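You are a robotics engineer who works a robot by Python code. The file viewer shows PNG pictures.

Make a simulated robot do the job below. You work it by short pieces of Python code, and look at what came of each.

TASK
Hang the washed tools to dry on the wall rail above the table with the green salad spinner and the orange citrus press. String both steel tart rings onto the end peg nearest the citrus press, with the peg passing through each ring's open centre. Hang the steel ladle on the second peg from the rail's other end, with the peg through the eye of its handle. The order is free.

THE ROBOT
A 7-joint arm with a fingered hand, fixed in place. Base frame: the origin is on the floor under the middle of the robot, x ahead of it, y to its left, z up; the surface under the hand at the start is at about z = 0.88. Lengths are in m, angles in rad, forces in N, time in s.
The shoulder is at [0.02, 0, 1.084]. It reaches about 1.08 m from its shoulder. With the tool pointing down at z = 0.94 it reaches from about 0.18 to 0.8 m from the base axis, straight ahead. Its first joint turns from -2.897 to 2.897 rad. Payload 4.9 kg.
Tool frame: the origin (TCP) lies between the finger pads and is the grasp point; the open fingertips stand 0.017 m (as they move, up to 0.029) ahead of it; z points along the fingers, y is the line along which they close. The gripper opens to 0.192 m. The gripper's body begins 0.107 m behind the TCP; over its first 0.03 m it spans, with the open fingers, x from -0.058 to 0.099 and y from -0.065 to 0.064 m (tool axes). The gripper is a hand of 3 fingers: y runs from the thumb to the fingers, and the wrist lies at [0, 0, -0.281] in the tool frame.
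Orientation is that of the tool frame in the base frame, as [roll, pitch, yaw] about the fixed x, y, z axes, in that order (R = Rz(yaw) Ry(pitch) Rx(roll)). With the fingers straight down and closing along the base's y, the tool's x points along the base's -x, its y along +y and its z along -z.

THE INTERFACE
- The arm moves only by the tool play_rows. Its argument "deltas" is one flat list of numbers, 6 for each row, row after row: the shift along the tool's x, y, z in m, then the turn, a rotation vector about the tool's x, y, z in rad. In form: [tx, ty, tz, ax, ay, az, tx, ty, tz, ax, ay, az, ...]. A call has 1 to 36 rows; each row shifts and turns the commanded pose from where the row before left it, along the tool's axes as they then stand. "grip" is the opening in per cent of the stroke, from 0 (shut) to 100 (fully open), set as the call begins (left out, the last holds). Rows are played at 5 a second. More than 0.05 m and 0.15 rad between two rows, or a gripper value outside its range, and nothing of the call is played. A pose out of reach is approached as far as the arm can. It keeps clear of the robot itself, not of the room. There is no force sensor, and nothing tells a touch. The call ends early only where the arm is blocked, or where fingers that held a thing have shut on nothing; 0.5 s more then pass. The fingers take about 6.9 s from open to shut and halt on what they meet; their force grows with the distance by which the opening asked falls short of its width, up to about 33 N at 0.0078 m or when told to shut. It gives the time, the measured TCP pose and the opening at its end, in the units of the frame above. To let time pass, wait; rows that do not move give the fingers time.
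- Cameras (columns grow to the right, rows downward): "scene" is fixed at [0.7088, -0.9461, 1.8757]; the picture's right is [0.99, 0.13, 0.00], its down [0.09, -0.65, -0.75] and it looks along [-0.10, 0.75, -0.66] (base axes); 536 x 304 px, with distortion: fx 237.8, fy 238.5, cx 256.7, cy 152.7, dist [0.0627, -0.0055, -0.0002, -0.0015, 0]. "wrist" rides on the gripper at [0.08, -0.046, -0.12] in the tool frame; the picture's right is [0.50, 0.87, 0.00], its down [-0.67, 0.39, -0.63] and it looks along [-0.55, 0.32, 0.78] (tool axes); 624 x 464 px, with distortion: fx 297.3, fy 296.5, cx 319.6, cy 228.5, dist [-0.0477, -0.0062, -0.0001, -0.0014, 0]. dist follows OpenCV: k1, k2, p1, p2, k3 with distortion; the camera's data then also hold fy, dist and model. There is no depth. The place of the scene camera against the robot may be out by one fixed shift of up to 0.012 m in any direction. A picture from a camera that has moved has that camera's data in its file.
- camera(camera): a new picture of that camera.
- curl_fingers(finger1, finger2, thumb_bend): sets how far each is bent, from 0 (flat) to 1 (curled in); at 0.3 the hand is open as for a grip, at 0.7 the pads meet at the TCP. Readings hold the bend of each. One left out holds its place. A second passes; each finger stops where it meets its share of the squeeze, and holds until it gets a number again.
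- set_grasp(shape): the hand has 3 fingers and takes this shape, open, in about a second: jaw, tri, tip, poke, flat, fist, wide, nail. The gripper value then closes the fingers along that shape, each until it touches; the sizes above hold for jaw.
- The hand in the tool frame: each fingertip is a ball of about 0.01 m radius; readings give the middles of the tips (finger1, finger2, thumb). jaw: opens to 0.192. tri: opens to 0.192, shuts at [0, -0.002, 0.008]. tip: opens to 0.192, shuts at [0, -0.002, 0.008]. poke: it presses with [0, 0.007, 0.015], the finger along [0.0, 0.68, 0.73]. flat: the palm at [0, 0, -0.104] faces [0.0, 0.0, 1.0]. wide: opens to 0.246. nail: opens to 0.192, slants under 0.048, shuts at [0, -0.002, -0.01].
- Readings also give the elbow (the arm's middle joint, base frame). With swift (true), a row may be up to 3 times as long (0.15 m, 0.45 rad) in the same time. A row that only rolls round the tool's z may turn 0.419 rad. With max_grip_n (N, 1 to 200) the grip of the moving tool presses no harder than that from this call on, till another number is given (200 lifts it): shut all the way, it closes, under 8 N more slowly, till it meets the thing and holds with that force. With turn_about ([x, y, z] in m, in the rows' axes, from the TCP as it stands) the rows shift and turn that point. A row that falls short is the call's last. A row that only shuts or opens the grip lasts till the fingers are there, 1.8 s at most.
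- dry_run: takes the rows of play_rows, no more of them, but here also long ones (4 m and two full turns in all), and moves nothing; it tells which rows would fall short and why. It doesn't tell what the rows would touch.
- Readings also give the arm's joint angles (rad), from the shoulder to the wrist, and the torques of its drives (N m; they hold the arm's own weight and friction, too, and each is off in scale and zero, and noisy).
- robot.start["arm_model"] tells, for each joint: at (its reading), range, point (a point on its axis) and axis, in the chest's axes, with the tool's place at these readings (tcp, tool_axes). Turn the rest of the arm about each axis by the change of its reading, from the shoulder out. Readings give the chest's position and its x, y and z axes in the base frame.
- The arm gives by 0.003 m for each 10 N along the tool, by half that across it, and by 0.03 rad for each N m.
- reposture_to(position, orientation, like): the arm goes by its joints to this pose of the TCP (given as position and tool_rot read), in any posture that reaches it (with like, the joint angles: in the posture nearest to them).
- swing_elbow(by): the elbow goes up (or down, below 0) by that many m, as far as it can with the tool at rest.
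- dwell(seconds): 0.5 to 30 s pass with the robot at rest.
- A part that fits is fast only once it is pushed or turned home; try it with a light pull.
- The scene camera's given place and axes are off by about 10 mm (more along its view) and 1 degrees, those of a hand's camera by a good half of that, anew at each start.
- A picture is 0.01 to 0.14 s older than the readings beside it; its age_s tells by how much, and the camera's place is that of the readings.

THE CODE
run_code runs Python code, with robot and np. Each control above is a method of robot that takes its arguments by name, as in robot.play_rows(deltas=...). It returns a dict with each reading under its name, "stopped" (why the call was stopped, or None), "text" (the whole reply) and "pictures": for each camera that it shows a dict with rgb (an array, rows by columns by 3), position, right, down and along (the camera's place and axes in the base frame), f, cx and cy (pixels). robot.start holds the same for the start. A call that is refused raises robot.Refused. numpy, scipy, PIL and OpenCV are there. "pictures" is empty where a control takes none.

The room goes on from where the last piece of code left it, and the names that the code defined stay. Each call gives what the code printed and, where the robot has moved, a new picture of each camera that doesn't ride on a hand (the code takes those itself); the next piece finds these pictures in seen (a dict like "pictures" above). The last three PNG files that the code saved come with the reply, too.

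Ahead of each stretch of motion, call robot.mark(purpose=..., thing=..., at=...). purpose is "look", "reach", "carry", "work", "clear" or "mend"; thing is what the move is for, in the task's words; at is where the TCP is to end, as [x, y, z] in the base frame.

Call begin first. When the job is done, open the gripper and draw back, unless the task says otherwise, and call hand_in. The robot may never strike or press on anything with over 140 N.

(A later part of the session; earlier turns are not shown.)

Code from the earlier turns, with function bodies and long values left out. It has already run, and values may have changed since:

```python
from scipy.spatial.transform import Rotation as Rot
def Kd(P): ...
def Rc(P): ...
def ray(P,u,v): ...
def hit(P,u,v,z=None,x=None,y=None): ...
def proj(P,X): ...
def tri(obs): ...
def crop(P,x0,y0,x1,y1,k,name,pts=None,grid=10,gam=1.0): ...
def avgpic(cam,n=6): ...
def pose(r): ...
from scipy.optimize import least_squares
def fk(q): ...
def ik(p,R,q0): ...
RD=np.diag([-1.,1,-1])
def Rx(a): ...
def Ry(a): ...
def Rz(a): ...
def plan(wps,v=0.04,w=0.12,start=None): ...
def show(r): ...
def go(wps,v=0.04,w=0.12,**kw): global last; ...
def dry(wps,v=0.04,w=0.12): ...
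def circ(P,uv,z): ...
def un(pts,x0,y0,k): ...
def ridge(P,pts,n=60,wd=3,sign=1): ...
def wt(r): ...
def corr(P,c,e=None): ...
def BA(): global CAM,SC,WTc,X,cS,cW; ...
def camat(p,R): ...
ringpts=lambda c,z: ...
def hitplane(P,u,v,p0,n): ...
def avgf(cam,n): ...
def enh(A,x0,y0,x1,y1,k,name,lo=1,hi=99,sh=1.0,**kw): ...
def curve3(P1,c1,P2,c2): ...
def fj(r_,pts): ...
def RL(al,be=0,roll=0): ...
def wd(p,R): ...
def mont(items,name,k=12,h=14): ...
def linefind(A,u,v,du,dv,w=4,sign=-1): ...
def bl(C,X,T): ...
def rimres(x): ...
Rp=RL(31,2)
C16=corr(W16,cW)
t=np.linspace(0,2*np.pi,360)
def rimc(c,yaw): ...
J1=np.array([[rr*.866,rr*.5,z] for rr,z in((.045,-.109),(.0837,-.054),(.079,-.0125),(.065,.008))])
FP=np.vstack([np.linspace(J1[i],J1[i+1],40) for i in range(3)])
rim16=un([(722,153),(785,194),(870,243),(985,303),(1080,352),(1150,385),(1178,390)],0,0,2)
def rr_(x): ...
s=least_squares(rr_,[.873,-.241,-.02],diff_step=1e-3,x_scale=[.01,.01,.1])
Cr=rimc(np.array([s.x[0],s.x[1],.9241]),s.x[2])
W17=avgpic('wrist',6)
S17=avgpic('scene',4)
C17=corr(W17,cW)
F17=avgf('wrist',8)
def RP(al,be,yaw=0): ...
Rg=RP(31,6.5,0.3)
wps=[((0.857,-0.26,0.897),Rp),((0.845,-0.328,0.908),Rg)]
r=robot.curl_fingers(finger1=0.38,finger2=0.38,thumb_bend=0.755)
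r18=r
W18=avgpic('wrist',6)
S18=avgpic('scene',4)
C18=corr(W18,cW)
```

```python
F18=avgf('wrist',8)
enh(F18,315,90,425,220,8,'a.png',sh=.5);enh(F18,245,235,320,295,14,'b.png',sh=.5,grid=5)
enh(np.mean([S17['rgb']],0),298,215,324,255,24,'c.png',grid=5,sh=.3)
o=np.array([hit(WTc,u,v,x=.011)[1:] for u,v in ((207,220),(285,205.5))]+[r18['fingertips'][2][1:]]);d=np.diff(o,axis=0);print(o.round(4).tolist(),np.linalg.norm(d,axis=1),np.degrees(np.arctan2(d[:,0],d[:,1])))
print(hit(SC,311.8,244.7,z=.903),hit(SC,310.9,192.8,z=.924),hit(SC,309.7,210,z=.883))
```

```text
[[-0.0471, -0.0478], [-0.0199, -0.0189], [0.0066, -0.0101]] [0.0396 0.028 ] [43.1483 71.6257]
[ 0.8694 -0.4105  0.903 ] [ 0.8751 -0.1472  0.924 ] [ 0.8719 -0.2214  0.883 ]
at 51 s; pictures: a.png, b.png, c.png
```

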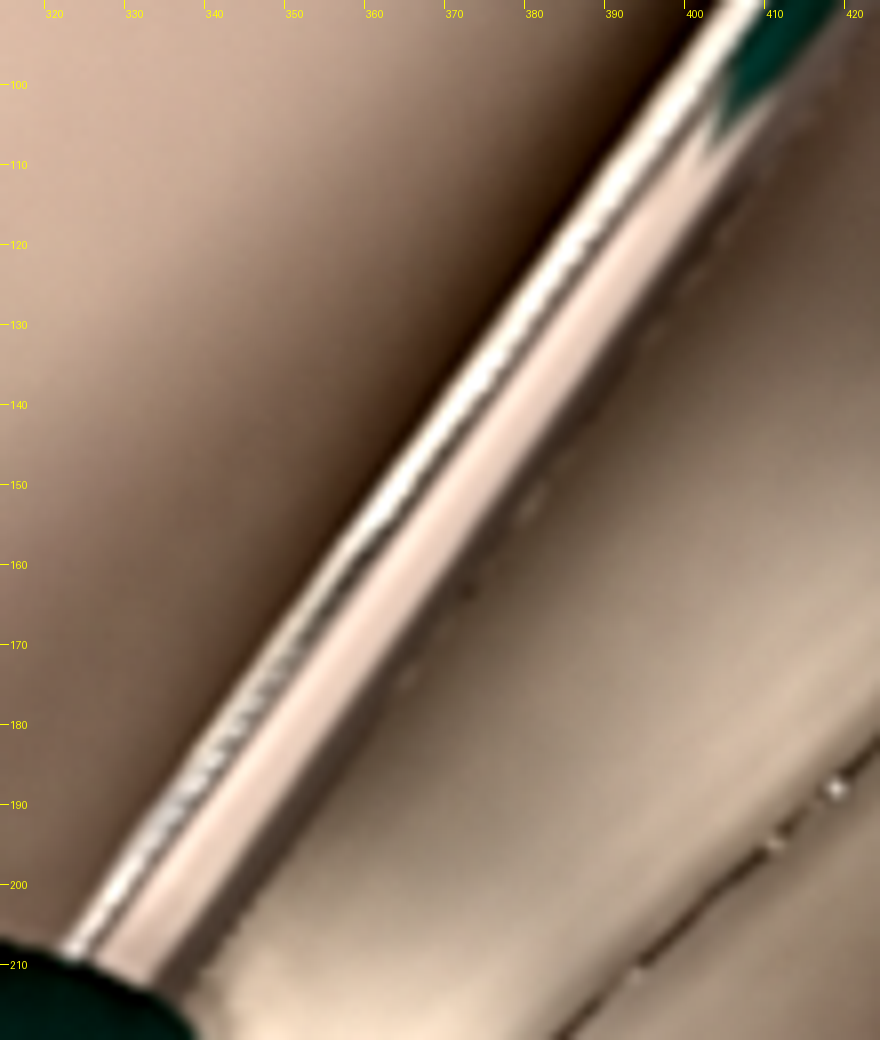

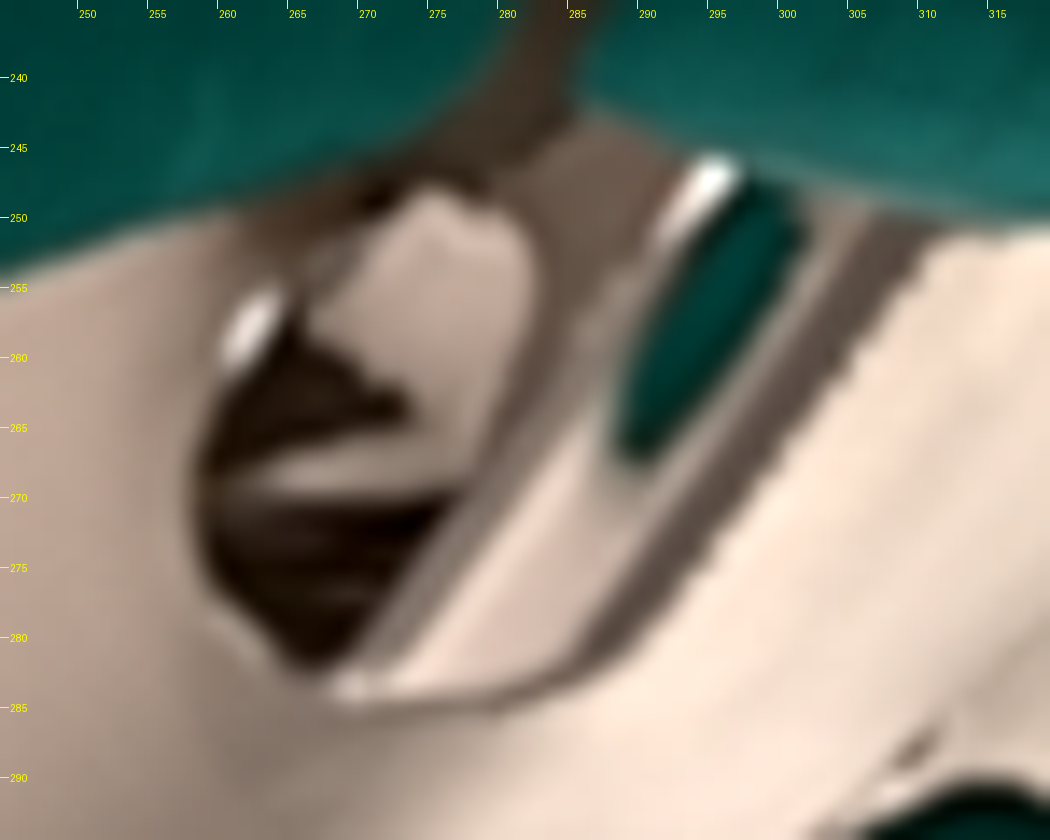

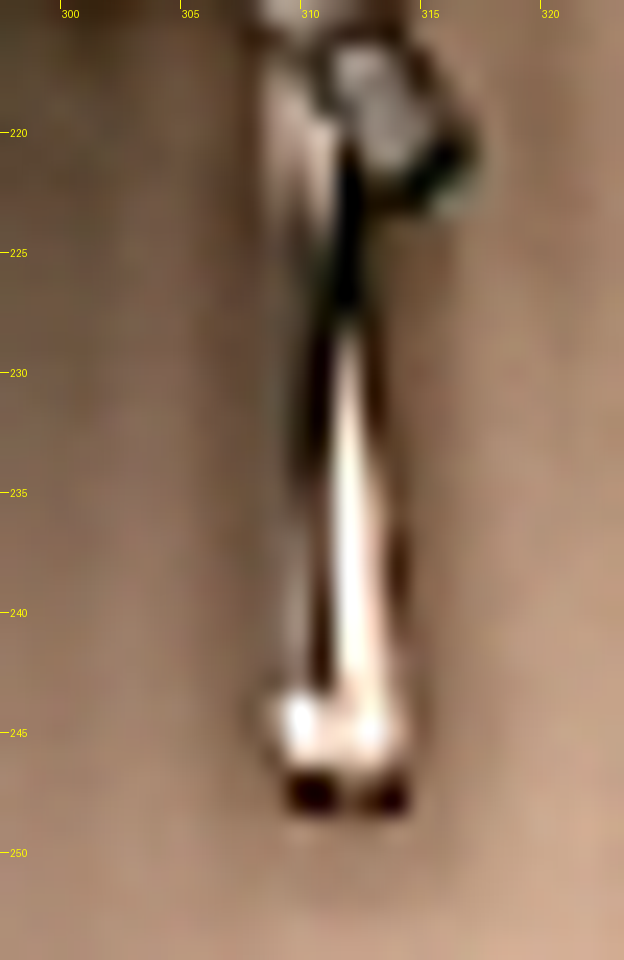

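```python
n18=[(473,0),(432,57),(404.3,90),(381,120),(358.5,155),(341,180),(322,207),(293.5,246.5),(279,269),(268.5,283)]
f18=[(495,0),(450,58),(421.5,91),(404.5,120),(377.5,155),(360,180),(338,212),(311,251),(298,269),(288.5,281.5)]
print(tri([(C18,269.3,283.5),(C17,235,359),(SC,309.8,245.6)]),tri([(C18,288.5,281.5),(C17,252.5,354.5),(SC,314.3,245.6)]),tri([(C18,262.5,258),(C17,230.5,334.5)]))
for x0 in (.870,):
  for a,b in zip(n18,f18):
    c=hit(C18,*(np.add(a,b)/2),x=x0);print(c,(hit(C18,*b,z=c[2])-hit(C18,*a,z=c[2]))[0].round(4))
for a,b in (((381,91),(395,99)),((350,137),(364,141)),((310,210),(322,214)),((286,257),(298,261)),((264.5,300),(276,304)),((245,338),(259,342))):
    c=hit(C17,*(np.add(a,b)/2),x=.870);print(17,c,(hit(C17,*b,z=c[2])-hit(C17,*a,z=c[2]))[0].round(4))
print('bs',[hit(C18,u,v,z=.88)[0] for u,v in((385,218),(411.3,195),(424,182.5))],[hit(C17,u,v,z=.88)[0] for u,v in((278,353),(297,331),(400,218))])
p=np.array([0.849,-0.328,0.883])
for n,t_ in dict(th=[0,.0066,-.0101],dip=[0,-.0199,-.0189],pip=[0,-.047,-.048],f1=[.06,.0345,.0078],f2=[-.063,.0365,.0078]).items():print(n,p+Rg@t_)
```

```text
(array([ 0.8622, -0.4148,  0.9029]), [array([-1.2,  0.6]), array([-0.7, -0.5]), array([ 0.3, -0.2])]) (array([ 0.8795, -0.4135,  0.9042]), [array([-0.4,  0.9]), array([ 0.2, -0.8]), array([ 0. , -0.1])]) (array([ 0.8651, -0.414 ,  0.8801]), [array([0.2, 0.2]), array([-0.2, -0.1])])
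[ 0.87   -0.2101  0.8828] 0.0114
[ 0.87   -0.2367  0.885 ] 0.0108
[ 0.87   -0.255   0.8847] 0.011
[ 0.87   -0.2715  0.887 ] 0.0153
[ 0.87   -0.2938  0.8895] 0.0134
[ 0.87   -0.3116  0.8917] 0.0143
[ 0.87   -0.3353  0.8946] 0.0167
[ 0.87   -0.3729  0.899 ] 0.02
[ 0.87   -0.3951  0.902 ] 0.0189
[ 0.87   -0.4123  0.9035] 0.0194
17 [ 0.87   -0.1664  0.8848] 0.0106
17 [ 0.87   -0.1911  0.8828] 0.0101
17 [ 0.87   -0.2402  0.8855] 0.0108
17 [ 0.87   -0.2809  0.8896] 0.0125
17 [ 0.87   -0.329   0.8946] 0.0142
17 [ 0.87   -0.3829  0.9013] 0.0198
bs [np.float64(0.9643200710954236), np.float64(0.966517265591131), np.float64(0.9655655756416613)] [np.float64(0.9672757527991815), np.float64(0.9654196061141791), np.float64(0.9690514899832485)]
th [ 0.8494 -0.3266  0.895 ]
dip [ 0.8222 -0.3275  0.8889]
pip [ 0.784  -0.3264  0.8998]
f1 [ 0.8823 -0.267   0.8872]
f2 [ 0.8846 -0.389   0.9022]
at 51 s; pictures: none, as the robot has not moved
```

```python
r=robot.curl_fingers(thumb_bend=0.733);last=r;show(r)
t_=np.array(r['fingertips'][2])
Rg=RP(31,6.5,0.0)
yf=t_[1]+np.sqrt(.0305**2-(.0078-t_[2])**2);f1=np.array([1.732*yf,yf,.0078])
p=np.array([0.8705-.0075-.0105-(Rg@t_)[0],-0.331,0.8897-(Rg@f1)[2]])
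print(p,'th',p+Rg@t_,'f1',p+Rg@f1,'f2',p+Rg@[-1.732*(yf+.004),yf+.004,.0078])
```

```text
t 52.5 stop None p [ 0.8445 -0.3278  0.9076] err [-0.0005  0.0002 -0.0004] [ 0.0054  0.0005 -0.0001] open 0.0712 
 tips [[0.0746, 0.0429, 0.0081], [-0.0754, 0.0425, 0.0084], [0.0003, 0.0009, 0.0002]] bend [0.38, 0.38, 0.73] 
 q [0.326, 0.99, 0.068, 0.803, 0.119, 0.738, -0.428] tq [1.0, -33.83, -24.33, -14.71, -0.92, -0.74, 0.14]
[ 0.8516 -0.331   0.8867] th [ 0.8525 -0.3307  0.887 ] f1 [ 0.8817 -0.2776  0.8897] f2 [ 0.8852 -0.389   0.9045]
at 52 s; pictures: scene
```

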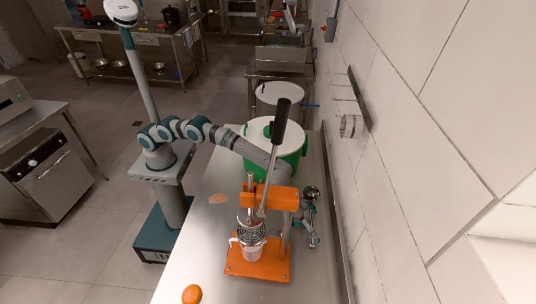

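```python
r=robot.curl_fingers(thumb_bend=0.752);last=r;show(r)
t_=np.array(r['fingertips'][2])
yf=t_[1]+np.sqrt(.0305**2-(.0078-t_[2])**2);f1=np.array([1.732*yf,yf,.0078])
p=np.array([0.8705-.0075-.0105-(Rg@t_)[0],-0.331,0.8897-(Rg@f1)[2]])
print(p,'th',p+Rg@t_,'f1',p+Rg@f1,'f2',p+Rg@[-1.732*(yf+.004),yf+.004,.0078])
if 0.8905<(p+Rg@t_)[2]<0.8965:
    r=go([(p+[-.002,0,.004],Rg),(p,Rg)],v=0.007)
r19=r;W19=avgpic('wrist',6);C19=corr(W19,cW);print(wt(r))
crop(W19,0,0,624,464,2,'a.png',proj(WTc,r['fingertips']),grid=50)
```

```text
t 53.4 stop None p [ 0.8445 -0.3278  0.9076] err [-0.0005  0.0002 -0.0004] [ 0.0054  0.0005 -0.0001] open 0.0714 
 tips [[0.0746, 0.0429, 0.0081], [-0.0754, 0.0425, 0.0084], [0.0005, 0.0003, 0.001]] bend [0.38, 0.38, 0.75] 
 q [0.326, 0.99, 0.068, 0.803, 0.119, 0.738, -0.428] tq [1.04, -33.57, -24.32, -14.62, -0.98, -0.74, 0.14]
[ 0.8517 -0.331   0.8869] th [ 0.8525 -0.3306  0.8861] f1 [ 0.8815 -0.2783  0.8897] f2 [ 0.8849 -0.3883  0.9043]
[[ 0.8851 -0.2518  0.9146]
 [ 0.8856 -0.401   0.9303]
 [ 0.8453 -0.3274  0.9068]]
at 53 s; pictures: scene, a.png
```

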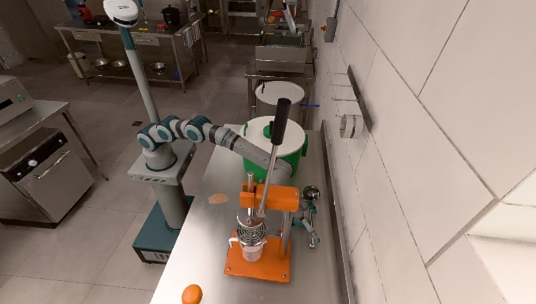

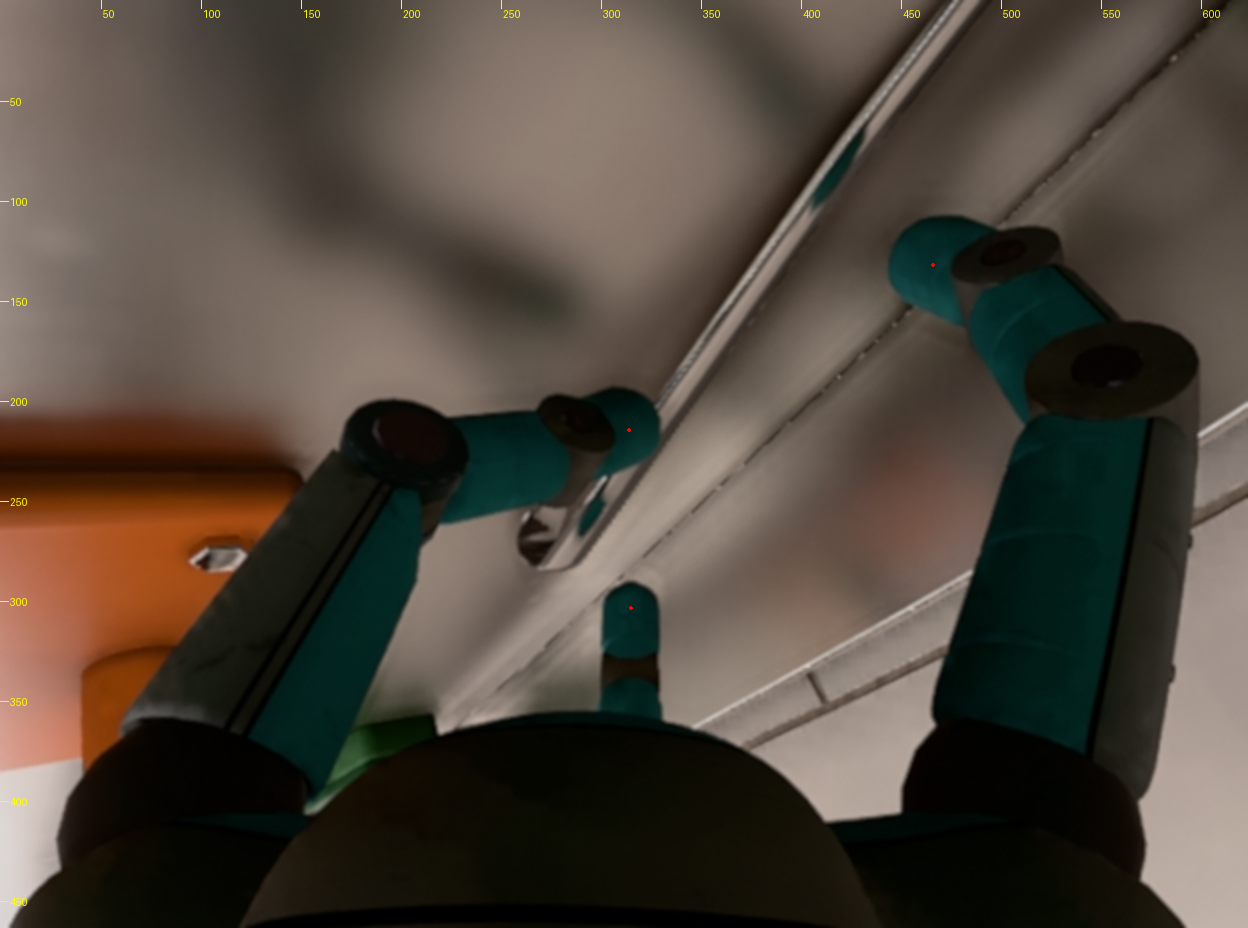

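```python
r=robot.curl_fingers(thumb_bend=0.765);last=r;show(r)
r=go([((0.8485,-0.331,0.8925),Rg)],v=0.006)
r20=r;W20=avgpic('wrist',6);C20=corr(W20,cW);print(wt(r))
crop(W20,0,0,624,464,2,'a.png',proj(WTc,r['fingertips']),grid=50)
```

```text
t 54.3 stop None p [ 0.8445 -0.3278  0.9077] err [-0.0005  0.0002 -0.0003] [ 0.0054  0.0005 -0.0001] open 0.0703 
 tips [[0.0746, 0.0429, 0.0081], [-0.0754, 0.0425, 0.0084], [0.0001, 0.0029, 0.0005]] bend [0.38, 0.38, 0.77] 
 q [0.326, 0.99, 0.068, 0.803, 0.119, 0.738, -0.428] tq [0.96, -33.91, -24.35, -14.81, -0.9, -0.71, 0.1]
t 55.7 stop None p [ 0.85   -0.3314  0.8925] err [ 0.0015 -0.0004  0.    ] [0.0054 0.0005 0.0052] open 0.0704 
 tips [[0.0746, 0.0429, 0.0081], [-0.0754, 0.0425, 0.0084], [0.0001, 0.0029, 0.0005]] bend [0.38, 0.38, 0.77] 
 q [0.328, 1.03, 0.065, 0.771, 0.12, 0.735, -0.431] tq [0.64, -34.69, -24.34, -14.59, -0.84, -0.82, 0.1]
[[ 0.8906 -0.2554  0.8995]
 [ 0.8911 -0.4046  0.9152]
 [ 0.8527 -0.3312  0.8935]]
at 56 s; pictures: scene, a.png
```

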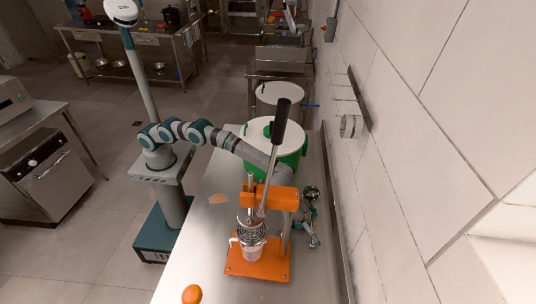

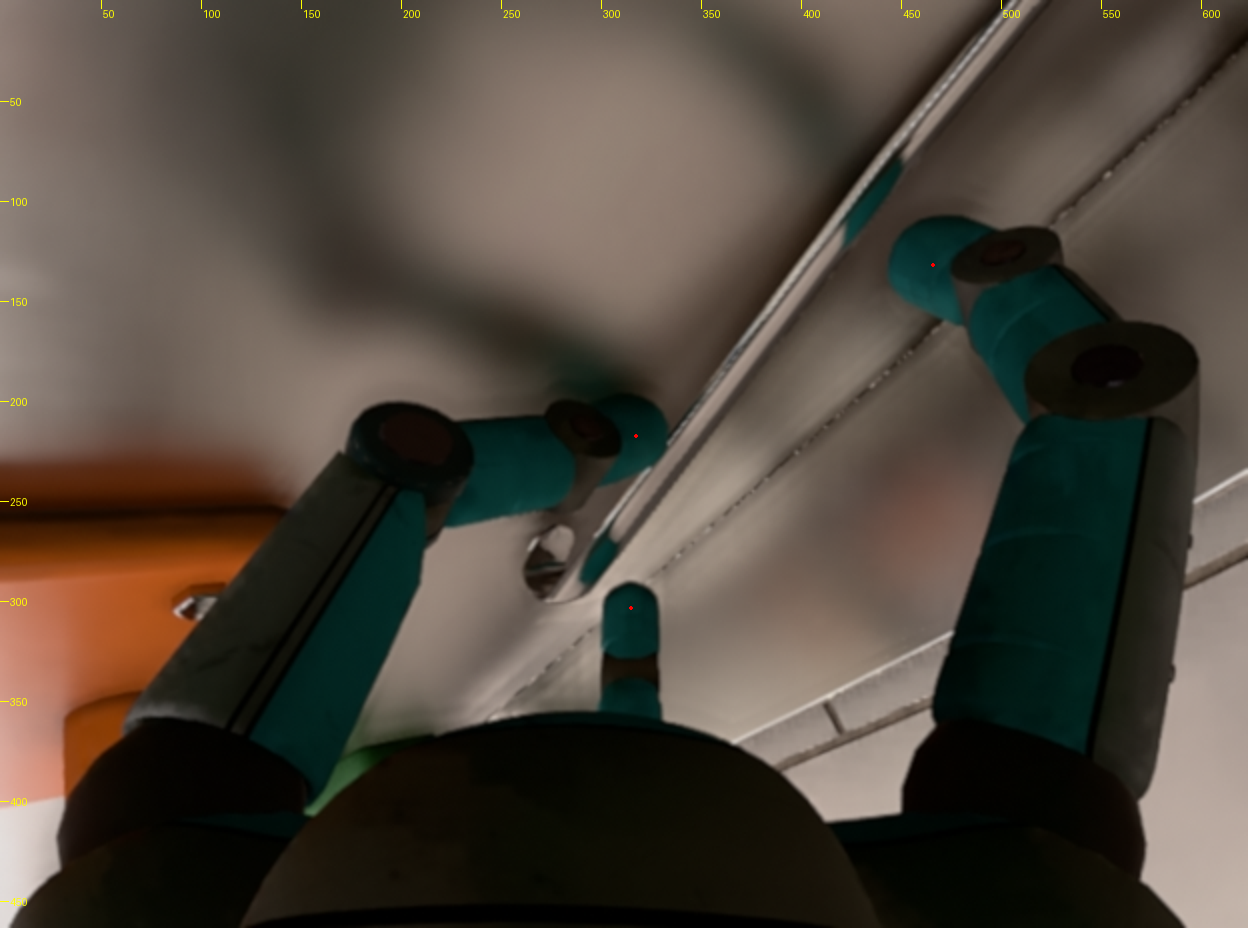

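```python
Rg=RP(31,6.1,0)
robot.mark(purpose='reach',thing='steel ladle',at=[0.849,-0.331,0.8892])
r=go([((0.849,-0.331,0.8892),Rg)],v=0.004,max_grip_n=24)
r=robot.curl_fingers(finger1=0.55,finger2=0.53);last=r;show(r)
r21=r;W21=avgpic('wrist',4);C21=corr(W21,cW);print(wt(r))
crop(W21,0,0,624,464,2,'a.png',proj(WTc,r['fingertips']),grid=50)
```

```text
t 56.1 stop None p [ 0.851  -0.3292  0.8889] err [ 0.002   0.0018 -0.0003] [-0.0015  0.0005  0.0052] open 0.0704 
 tips [[0.0746, 0.0429, 0.0081], [-0.0754, 0.0425, 0.0084], [0.0001, 0.0029, 0.0005]] bend [0.38, 0.38, 0.77] 
 q [0.328, 1.038, 0.065, 0.764, 0.12, 0.731, -0.431] tq [0.9, -34.7, -24.4, -14.38, -0.91, -0.79, 0.09]
t 57.4 stop None p [ 0.8518 -0.3302  0.8949] err [0.0028 0.0008 0.0057] [-0.0065 -0.0035  0.0046] open 0.0221 
 tips [[0.0312, 0.0156, 0.0042], [-0.0419, 0.0243, 0.0062], [0.0005, -0.0034, -0.001]] bend [0.6, 0.54, 0.71] 
 q [0.328, 1.037, 0.061, 0.761, 0.117, 0.737, -0.428] tq [2.17, -27.89, -19.47, -10.91, -0.95, 0.52, 0.16]
[[ 0.8672 -0.2986  0.8958]
 [ 0.876  -0.3709  0.9069]
 [ 0.8484 -0.3298  0.8939]]
at 57 s; pictures: scene, a.png
```

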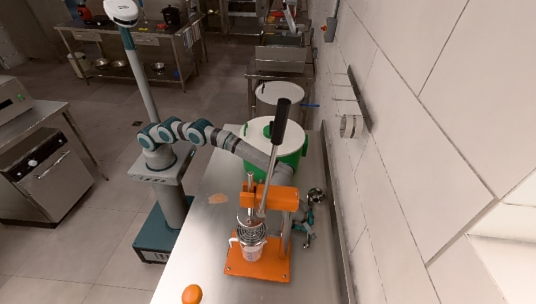

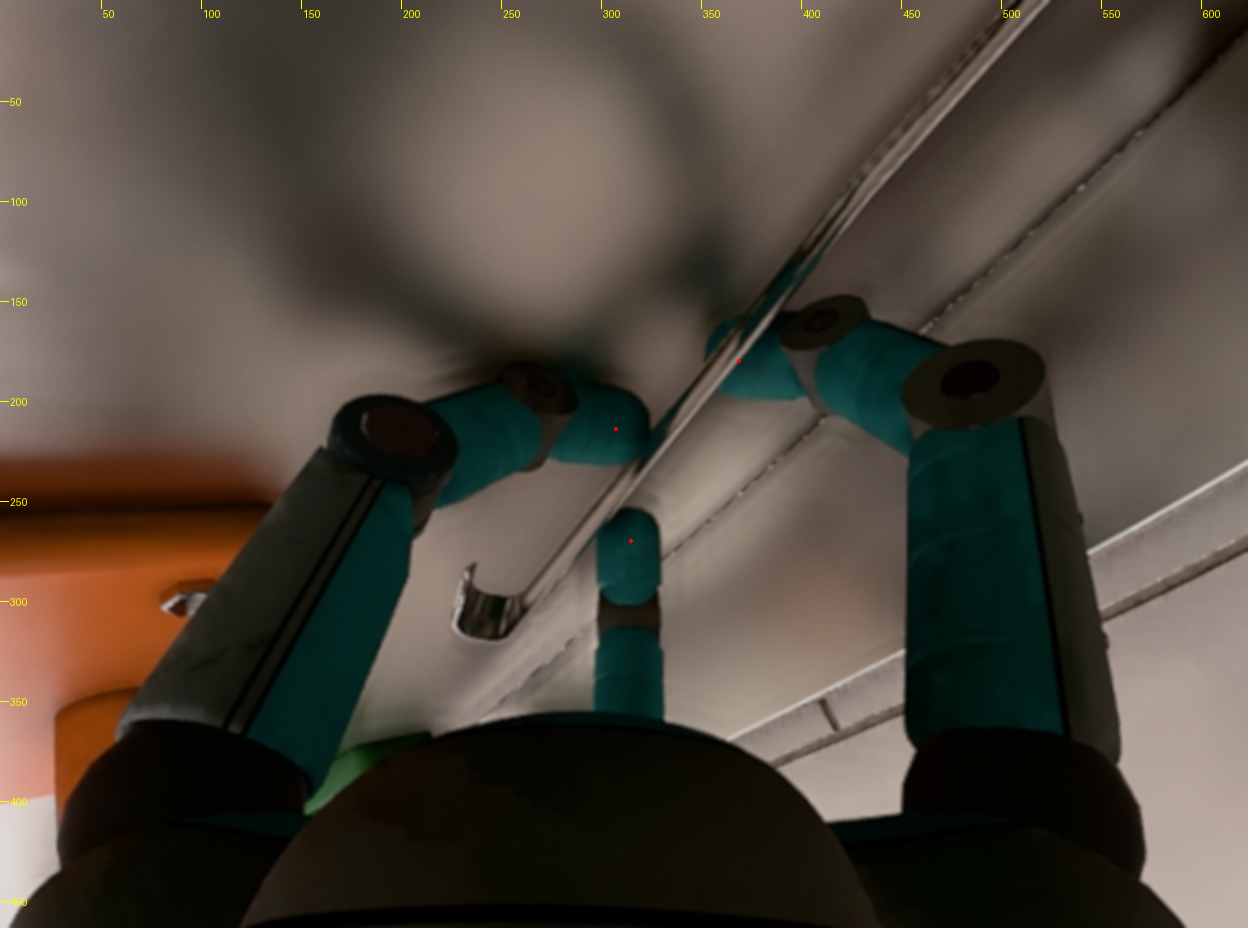

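```python
F21=avgf('wrist',10);S21=avgpic('scene',6)
enh(255*(F21/255)**.7,280,120,420,280,7,'a.png',sh=.5,pts=proj(WTc,r['fingertips']));enh(255*(F21/255)**.7,215,235,320,330,10,'b.png',sh=.5);crop(S21,280,175,335,260,12,'c.png',gam=.7,grid=5,pts=proj(SC,wt(r)))
```

```text
at 57 s; pictures: a.png, b.png, c.png
```

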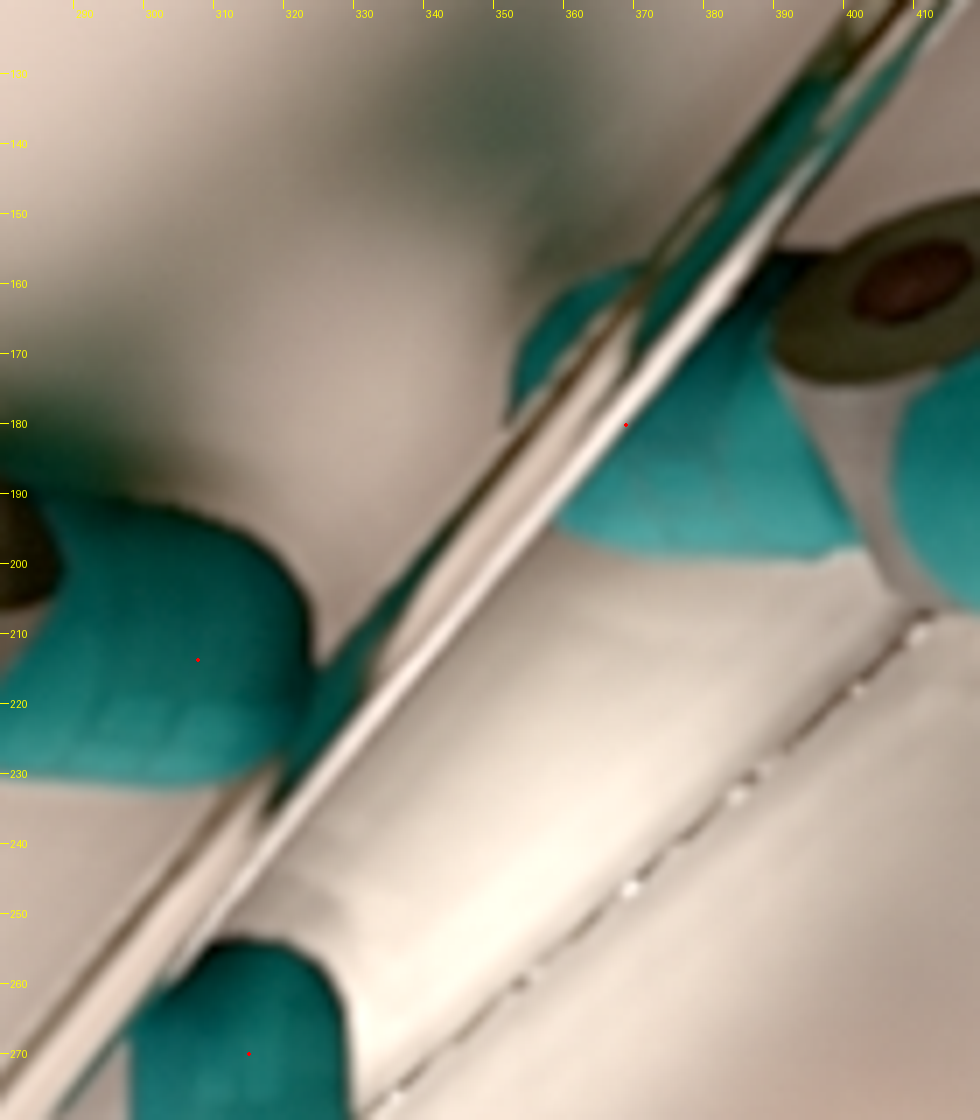

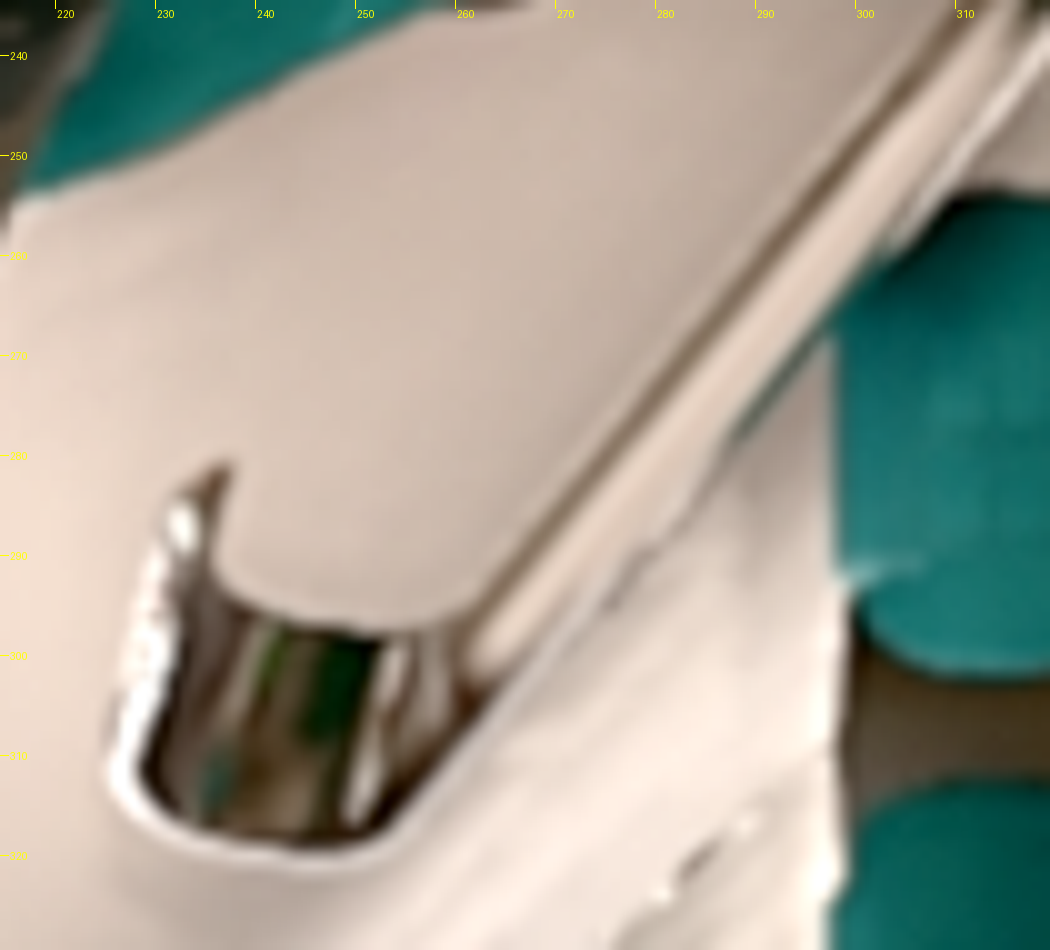

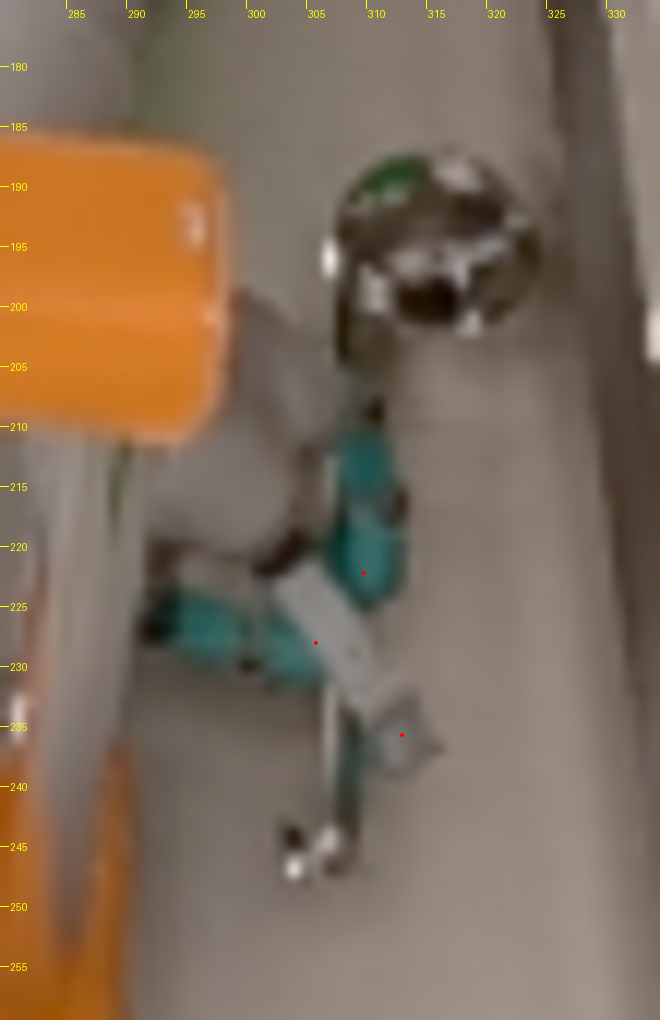

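```python
from scipy.spatial import cKDTree
sl=np.radians(6.9)
R0=np.array([[-1,0,0],[0,-np.cos(sl),np.sin(sl)],[0,np.sin(sl),np.cos(sl)]]).T  # columns b,a,n
print(np.linalg.det(R0))
def model(s):
    Rh,Ll,ph,w0,w1,w2,k=s
    a=np.linspace(-.25,0,500);n=Rh+k*np.maximum(0,-a-.12)**2;w=np.interp(a,[-.25,-.22,-.16,-.13,-.03,0],[.006,.0048,.0046,.0052,w0,w0])
    t=np.linspace(0,np.pi+ph,120);l=np.linspace(0,Ll,70)
    A=np.r_[a,Rh*np.sin(t),Rh*np.sin(t[-1])-l*np.cos(ph)];N=np.r_[n,Rh*np.cos(t),Rh*np.cos(t[-1])+l*np.sin(ph)]
    Wd=np.r_[w,np.linspace(w0,w1,120),np.linspace(w1,w2,70)*np.sqrt(np.clip(1-(np.maximum(0,l-Ll+.005)/.005)**2,0,1))]
    return np.c_[Wd,A,N],np.c_[-Wd,A,N]
def dist(pp,uv):
    uv=np.array(uv,float);i=cKDTree(pp).query(uv)[1];i=np.clip(i,1,len(pp)-2);d=pp[i+1]-pp[i-1];d/=np.linalg.norm(d,axis=1)[:,None]+1e-9;e=uv-pp[i]
    per=e[:,0]*d[:,1]-e[:,1]*d[:,0];al=np.maximum(0,np.abs((e*d).sum(1))-.6);return np.sign(per)*np.hypot(per,al)
N18=[(u+1.3,v) for u,v in n18[:-1]]+[(269.5,283),(263,281),(259,276),(258,270),(259.7,263),(262.5,258),(268,252),(272,248)];Fa18=[(u-1,v) for u,v in f18 if v!=120]+[(282.5,255),(280,263),(280,249.5)]
N17=[(287,257),(265.5,300),(246,338),(235,359),(230,354),(227.5,345),(230.5,334.5),(236,328)];Fa17=[(297,261),(275.5,304),(258.5,342),(252.5,354)]
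N21=un([(1030,50),(920,210),(620,590),(530,680),(450,775),(390,843),(320,862),(230,855),(160,830),(122,770),(145,680),(160,590),(180,515)],215,235,10)+un([(330,745),(480,585),(690,330),(800,175)],280,120,7)+[(521,0),(452,80)]
Fa21=un([(940,0),(740,260),(600,440),(480,595),(400,628),(300,618),(235,590),(213,560),(222,505)],215,235,10)+un([(330,660),(480,465),(630,285),(850,25)],280,120,7)+[(503,0),(432,80)]
tipuv=(237.5,280.5)
def tf(x,Rb): return x[:3],Rot.from_rotvec(x[3:6]).as_matrix()@Rb
Rb21=Ry(68)@R0
def bowlc(s): return np.array([0,-.262,s[0]+s[6]*.13**2+.041])
def f(x):
    E1,E2=model(x[12:]);o,R=tf(x[:6],R0);o2,R2=tf(x[6:12],Rb21);out=[]
    for P,a,b,oo,RR in((C18,N18,Fa18,o,R),(C17,N17,Fa17,o,R),(C21,N21,Fa21,o2,R2)):
        out+=[dist(proj(P,oo+E1@RR.T),a),dist(proj(P,oo+E2@RR.T),b)]
    out+=[proj(C21,o2+R2@E1[-1])[0]-tipuv,[((o+E1@R.T)[500:,2].min()-.8808)/.0005,((o+E1@R.T)[0,2]-.8825)/.001,x[4]/.02],(proj(SC,o+R@bowlc(x[12:]))[0,0]-310.9,),(proj(SC,o2+R2@bowlc(x[12:]))[0]-proj(SC,o+R@bowlc(x[12:]))[0]-[5.0,1.8])/.5,[((o2+R2@bowlc(x[12:]))[2]-(o+R@bowlc(x[12:]))[2])/.003]]
    return np.concatenate([np.ravel(a) for a in out])
x0=np.r_[.87,-.413,.892,0,0,0,.848,-.42,.905,0,0,0,.011,.028,0,.009,.007,.005,.6]
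s=least_squares(f,x0,loss='soft_l1',x_scale=[.002]*3+[.02]*3+[.002]*3+[.02]*3+[.001,.002,.1,.001,.001,.001,.1]);print(s.cost,s.x,np.sqrt((s.fun**2).mean()))
SH=s.x[12:];E1,E2=model(SH);o2,R2=tf(s.x[6:12],Rb21)
# in tool frame through the camera
def totool(C): M=Rc(WTc)@Rc(C).T;return WTc['position']-M@C['position'],M
t0_,M=totool(C21);oT,RT=t0_+M@o2,M@R2;print('tool',oT,RT)
print('tips in ladle frame (b,a,n)',(np.array(r21['fingertips'])-oT)@RT)
crop(W21,200,0,540,340,3,'a.png',np.r_[proj(WTc,oT+E1[::10]@RT.T),proj(WTc,oT+E2[::10]@RT.T)],gam=.7,grid=50)
```

```text
1.0
28.049321783542705 [ 0.8693 -0.4084  0.8948 -0.0071 -0.0046 -0.005   0.8399 -0.405   0.9061
 -0.0201 -0.1684 -0.1167  0.0098  0.0163 -0.1812  0.0082  0.0105  0.0033
  0.5693] 0.9941032666577116
tool [-0.0743 -0.0087 -0.0089] [[-0.0226 -0.9991 -0.0359]
 [-0.0027 -0.0358  0.9994]
 [-0.9997  0.0227 -0.0018]]
tips in ladle frame (b,a,n) [[-0.0155 -0.106   0.0205]
 [-0.0159 -0.0332  0.0318]
 [-0.0096 -0.0748  0.0026]]
at 57 s; pictures: a.png
```

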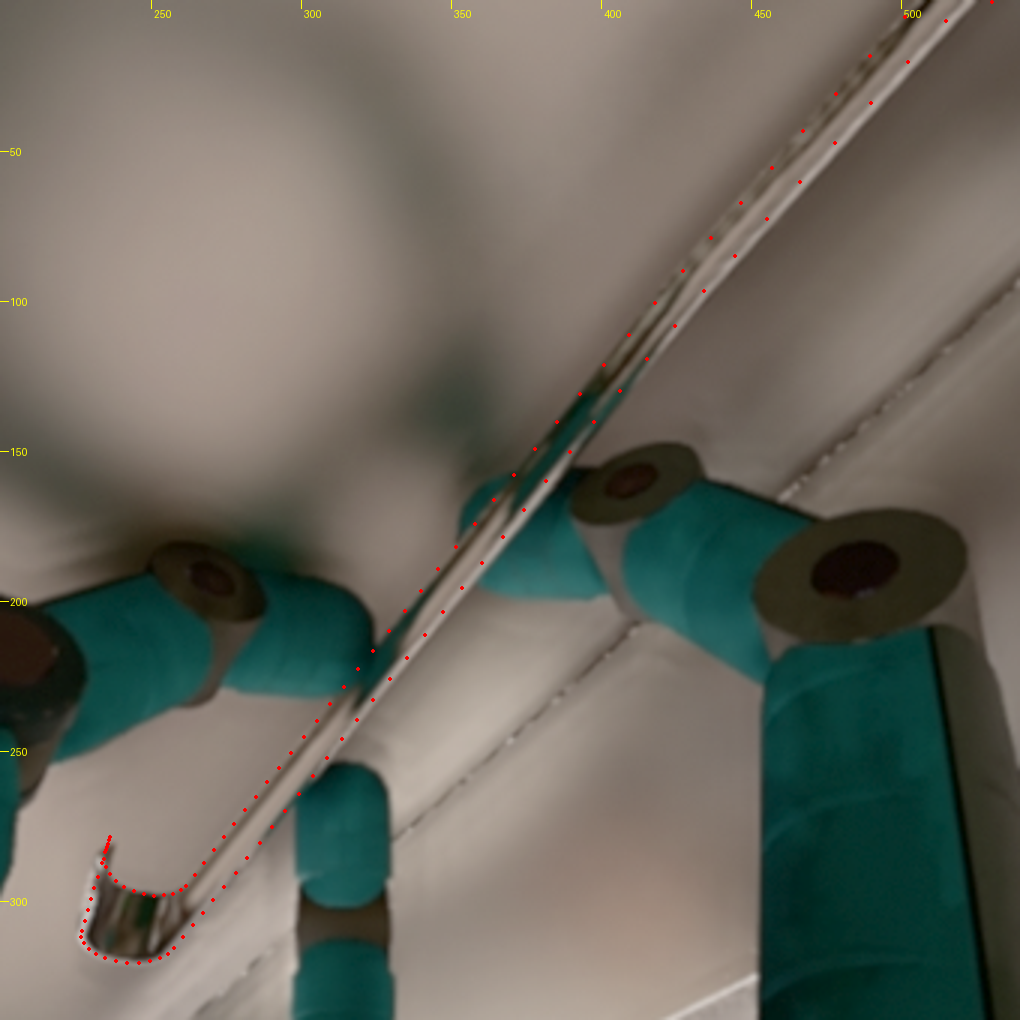

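```python
Rg=RP(30,1,0)
robot.mark(purpose='mend',thing='steel ladle',at=[0.862,-0.331,0.9078])
r=go([((0.862,-0.331,0.9078),Rg)],v=0.007,grip=10,max_grip_n=33)
r22=r;W22=avgpic('wrist',4);C22=corr(W22,cW);print(wt(r));S22=avgpic('scene',4)
crop(W22,0,0,624,464,2,'a.png',proj(WTc,r['fingertips']),grid=50,gam=.8);crop(S22,280,175,335,260,10,'c.png',gam=.7,grid=5,pts=proj(SC,wt(r)))
```

```text
t 59.1 stop None p [ 0.8638 -0.3311  0.9087] err [ 0.0018 -0.0001  0.0009] [-0.0005 -0.001   0.0012] open 0.0074 
 tips [[0.0155, 0.009, 0.0063], [-0.019, 0.0103, 0.0045], [0.0006, 0.0007, 0.0064]] bend [0.68, 0.66, 0.7] 
 q [0.349, 1.206, -0.042, 0.543, 0.195, 0.942, -0.429] tq [0.71, -35.88, -24.83, -14.85, -0.7, -0.68, 0.12]
[[ 0.8747 -0.3156  0.9075]
 [ 0.875  -0.3501  0.9103]
 [ 0.8676 -0.3306  0.9035]]
at 60 s; pictures: scene, a.png, c.png
```

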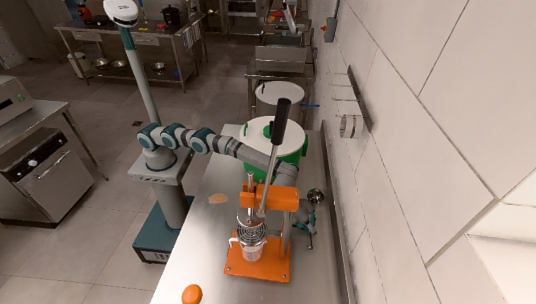

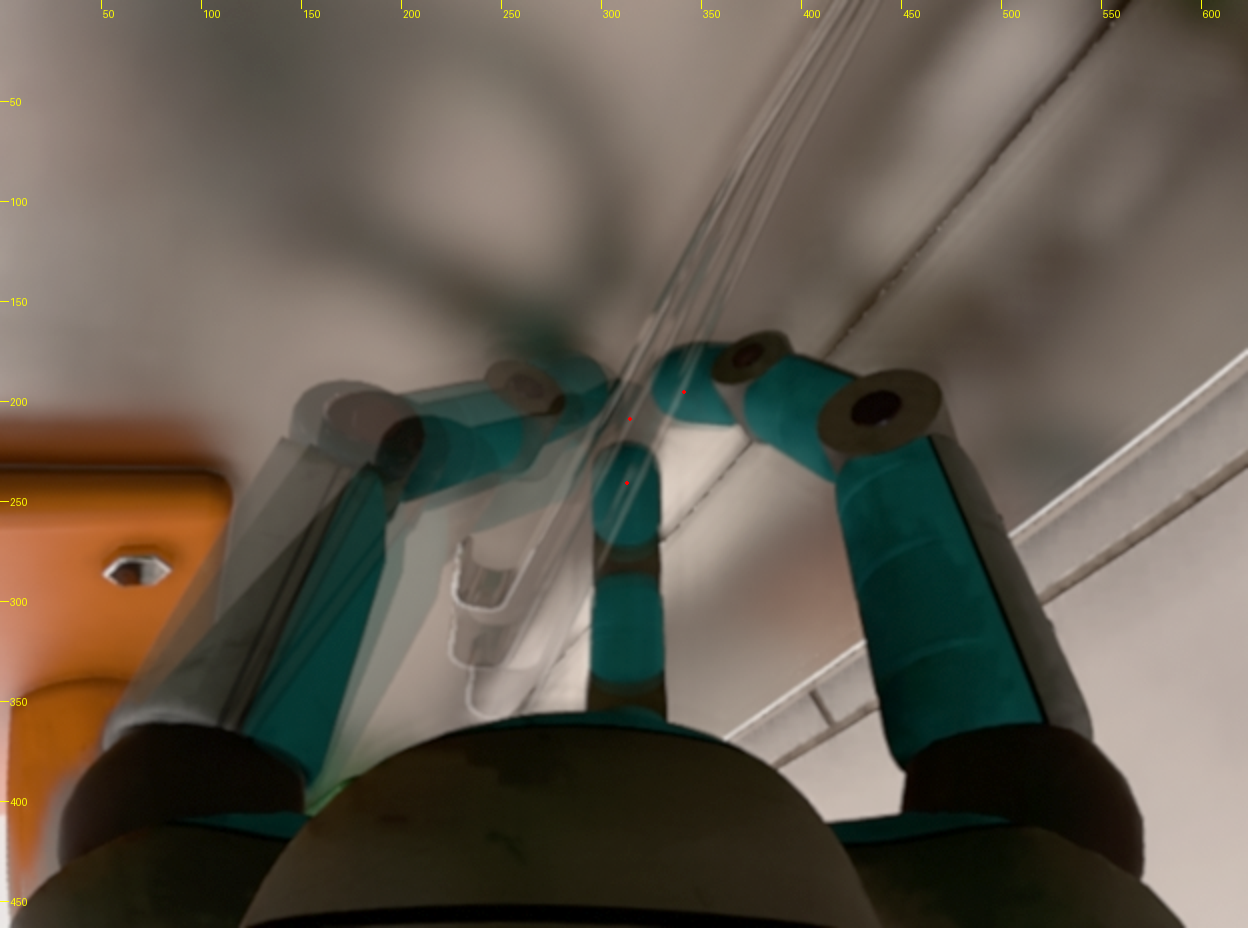

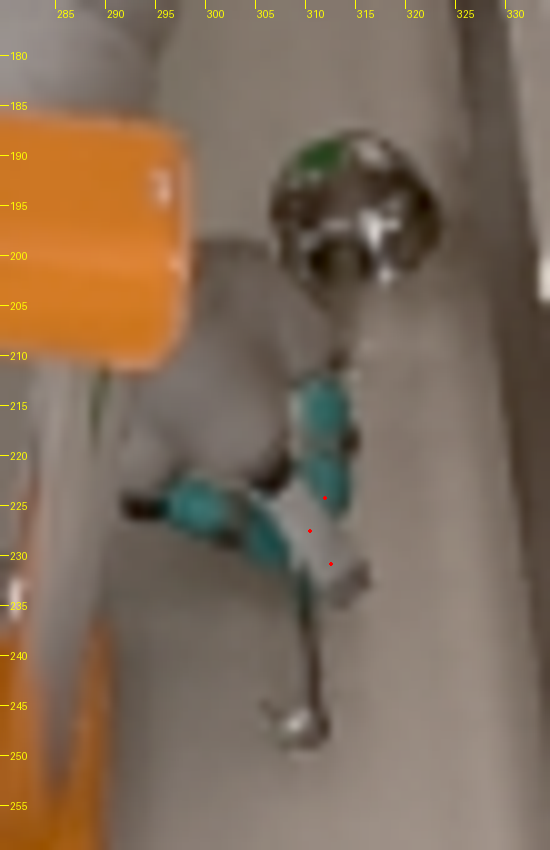

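```python
W23=avgpic('wrist',4);C23=corr(W23,cW);S23=avgpic('scene',4)
crop(W23,0,0,624,464,2,'a.png',grid=50,gam=.8);crop(S23,280,175,335,260,10,'c.png',gam=.7,grid=5)
enh(255*(W23['rgb']/255)**.7,215,150,375,320,6,'b.png',sh=.5)
```

```text
at 60 s; pictures: a.png, c.png, b.png
```

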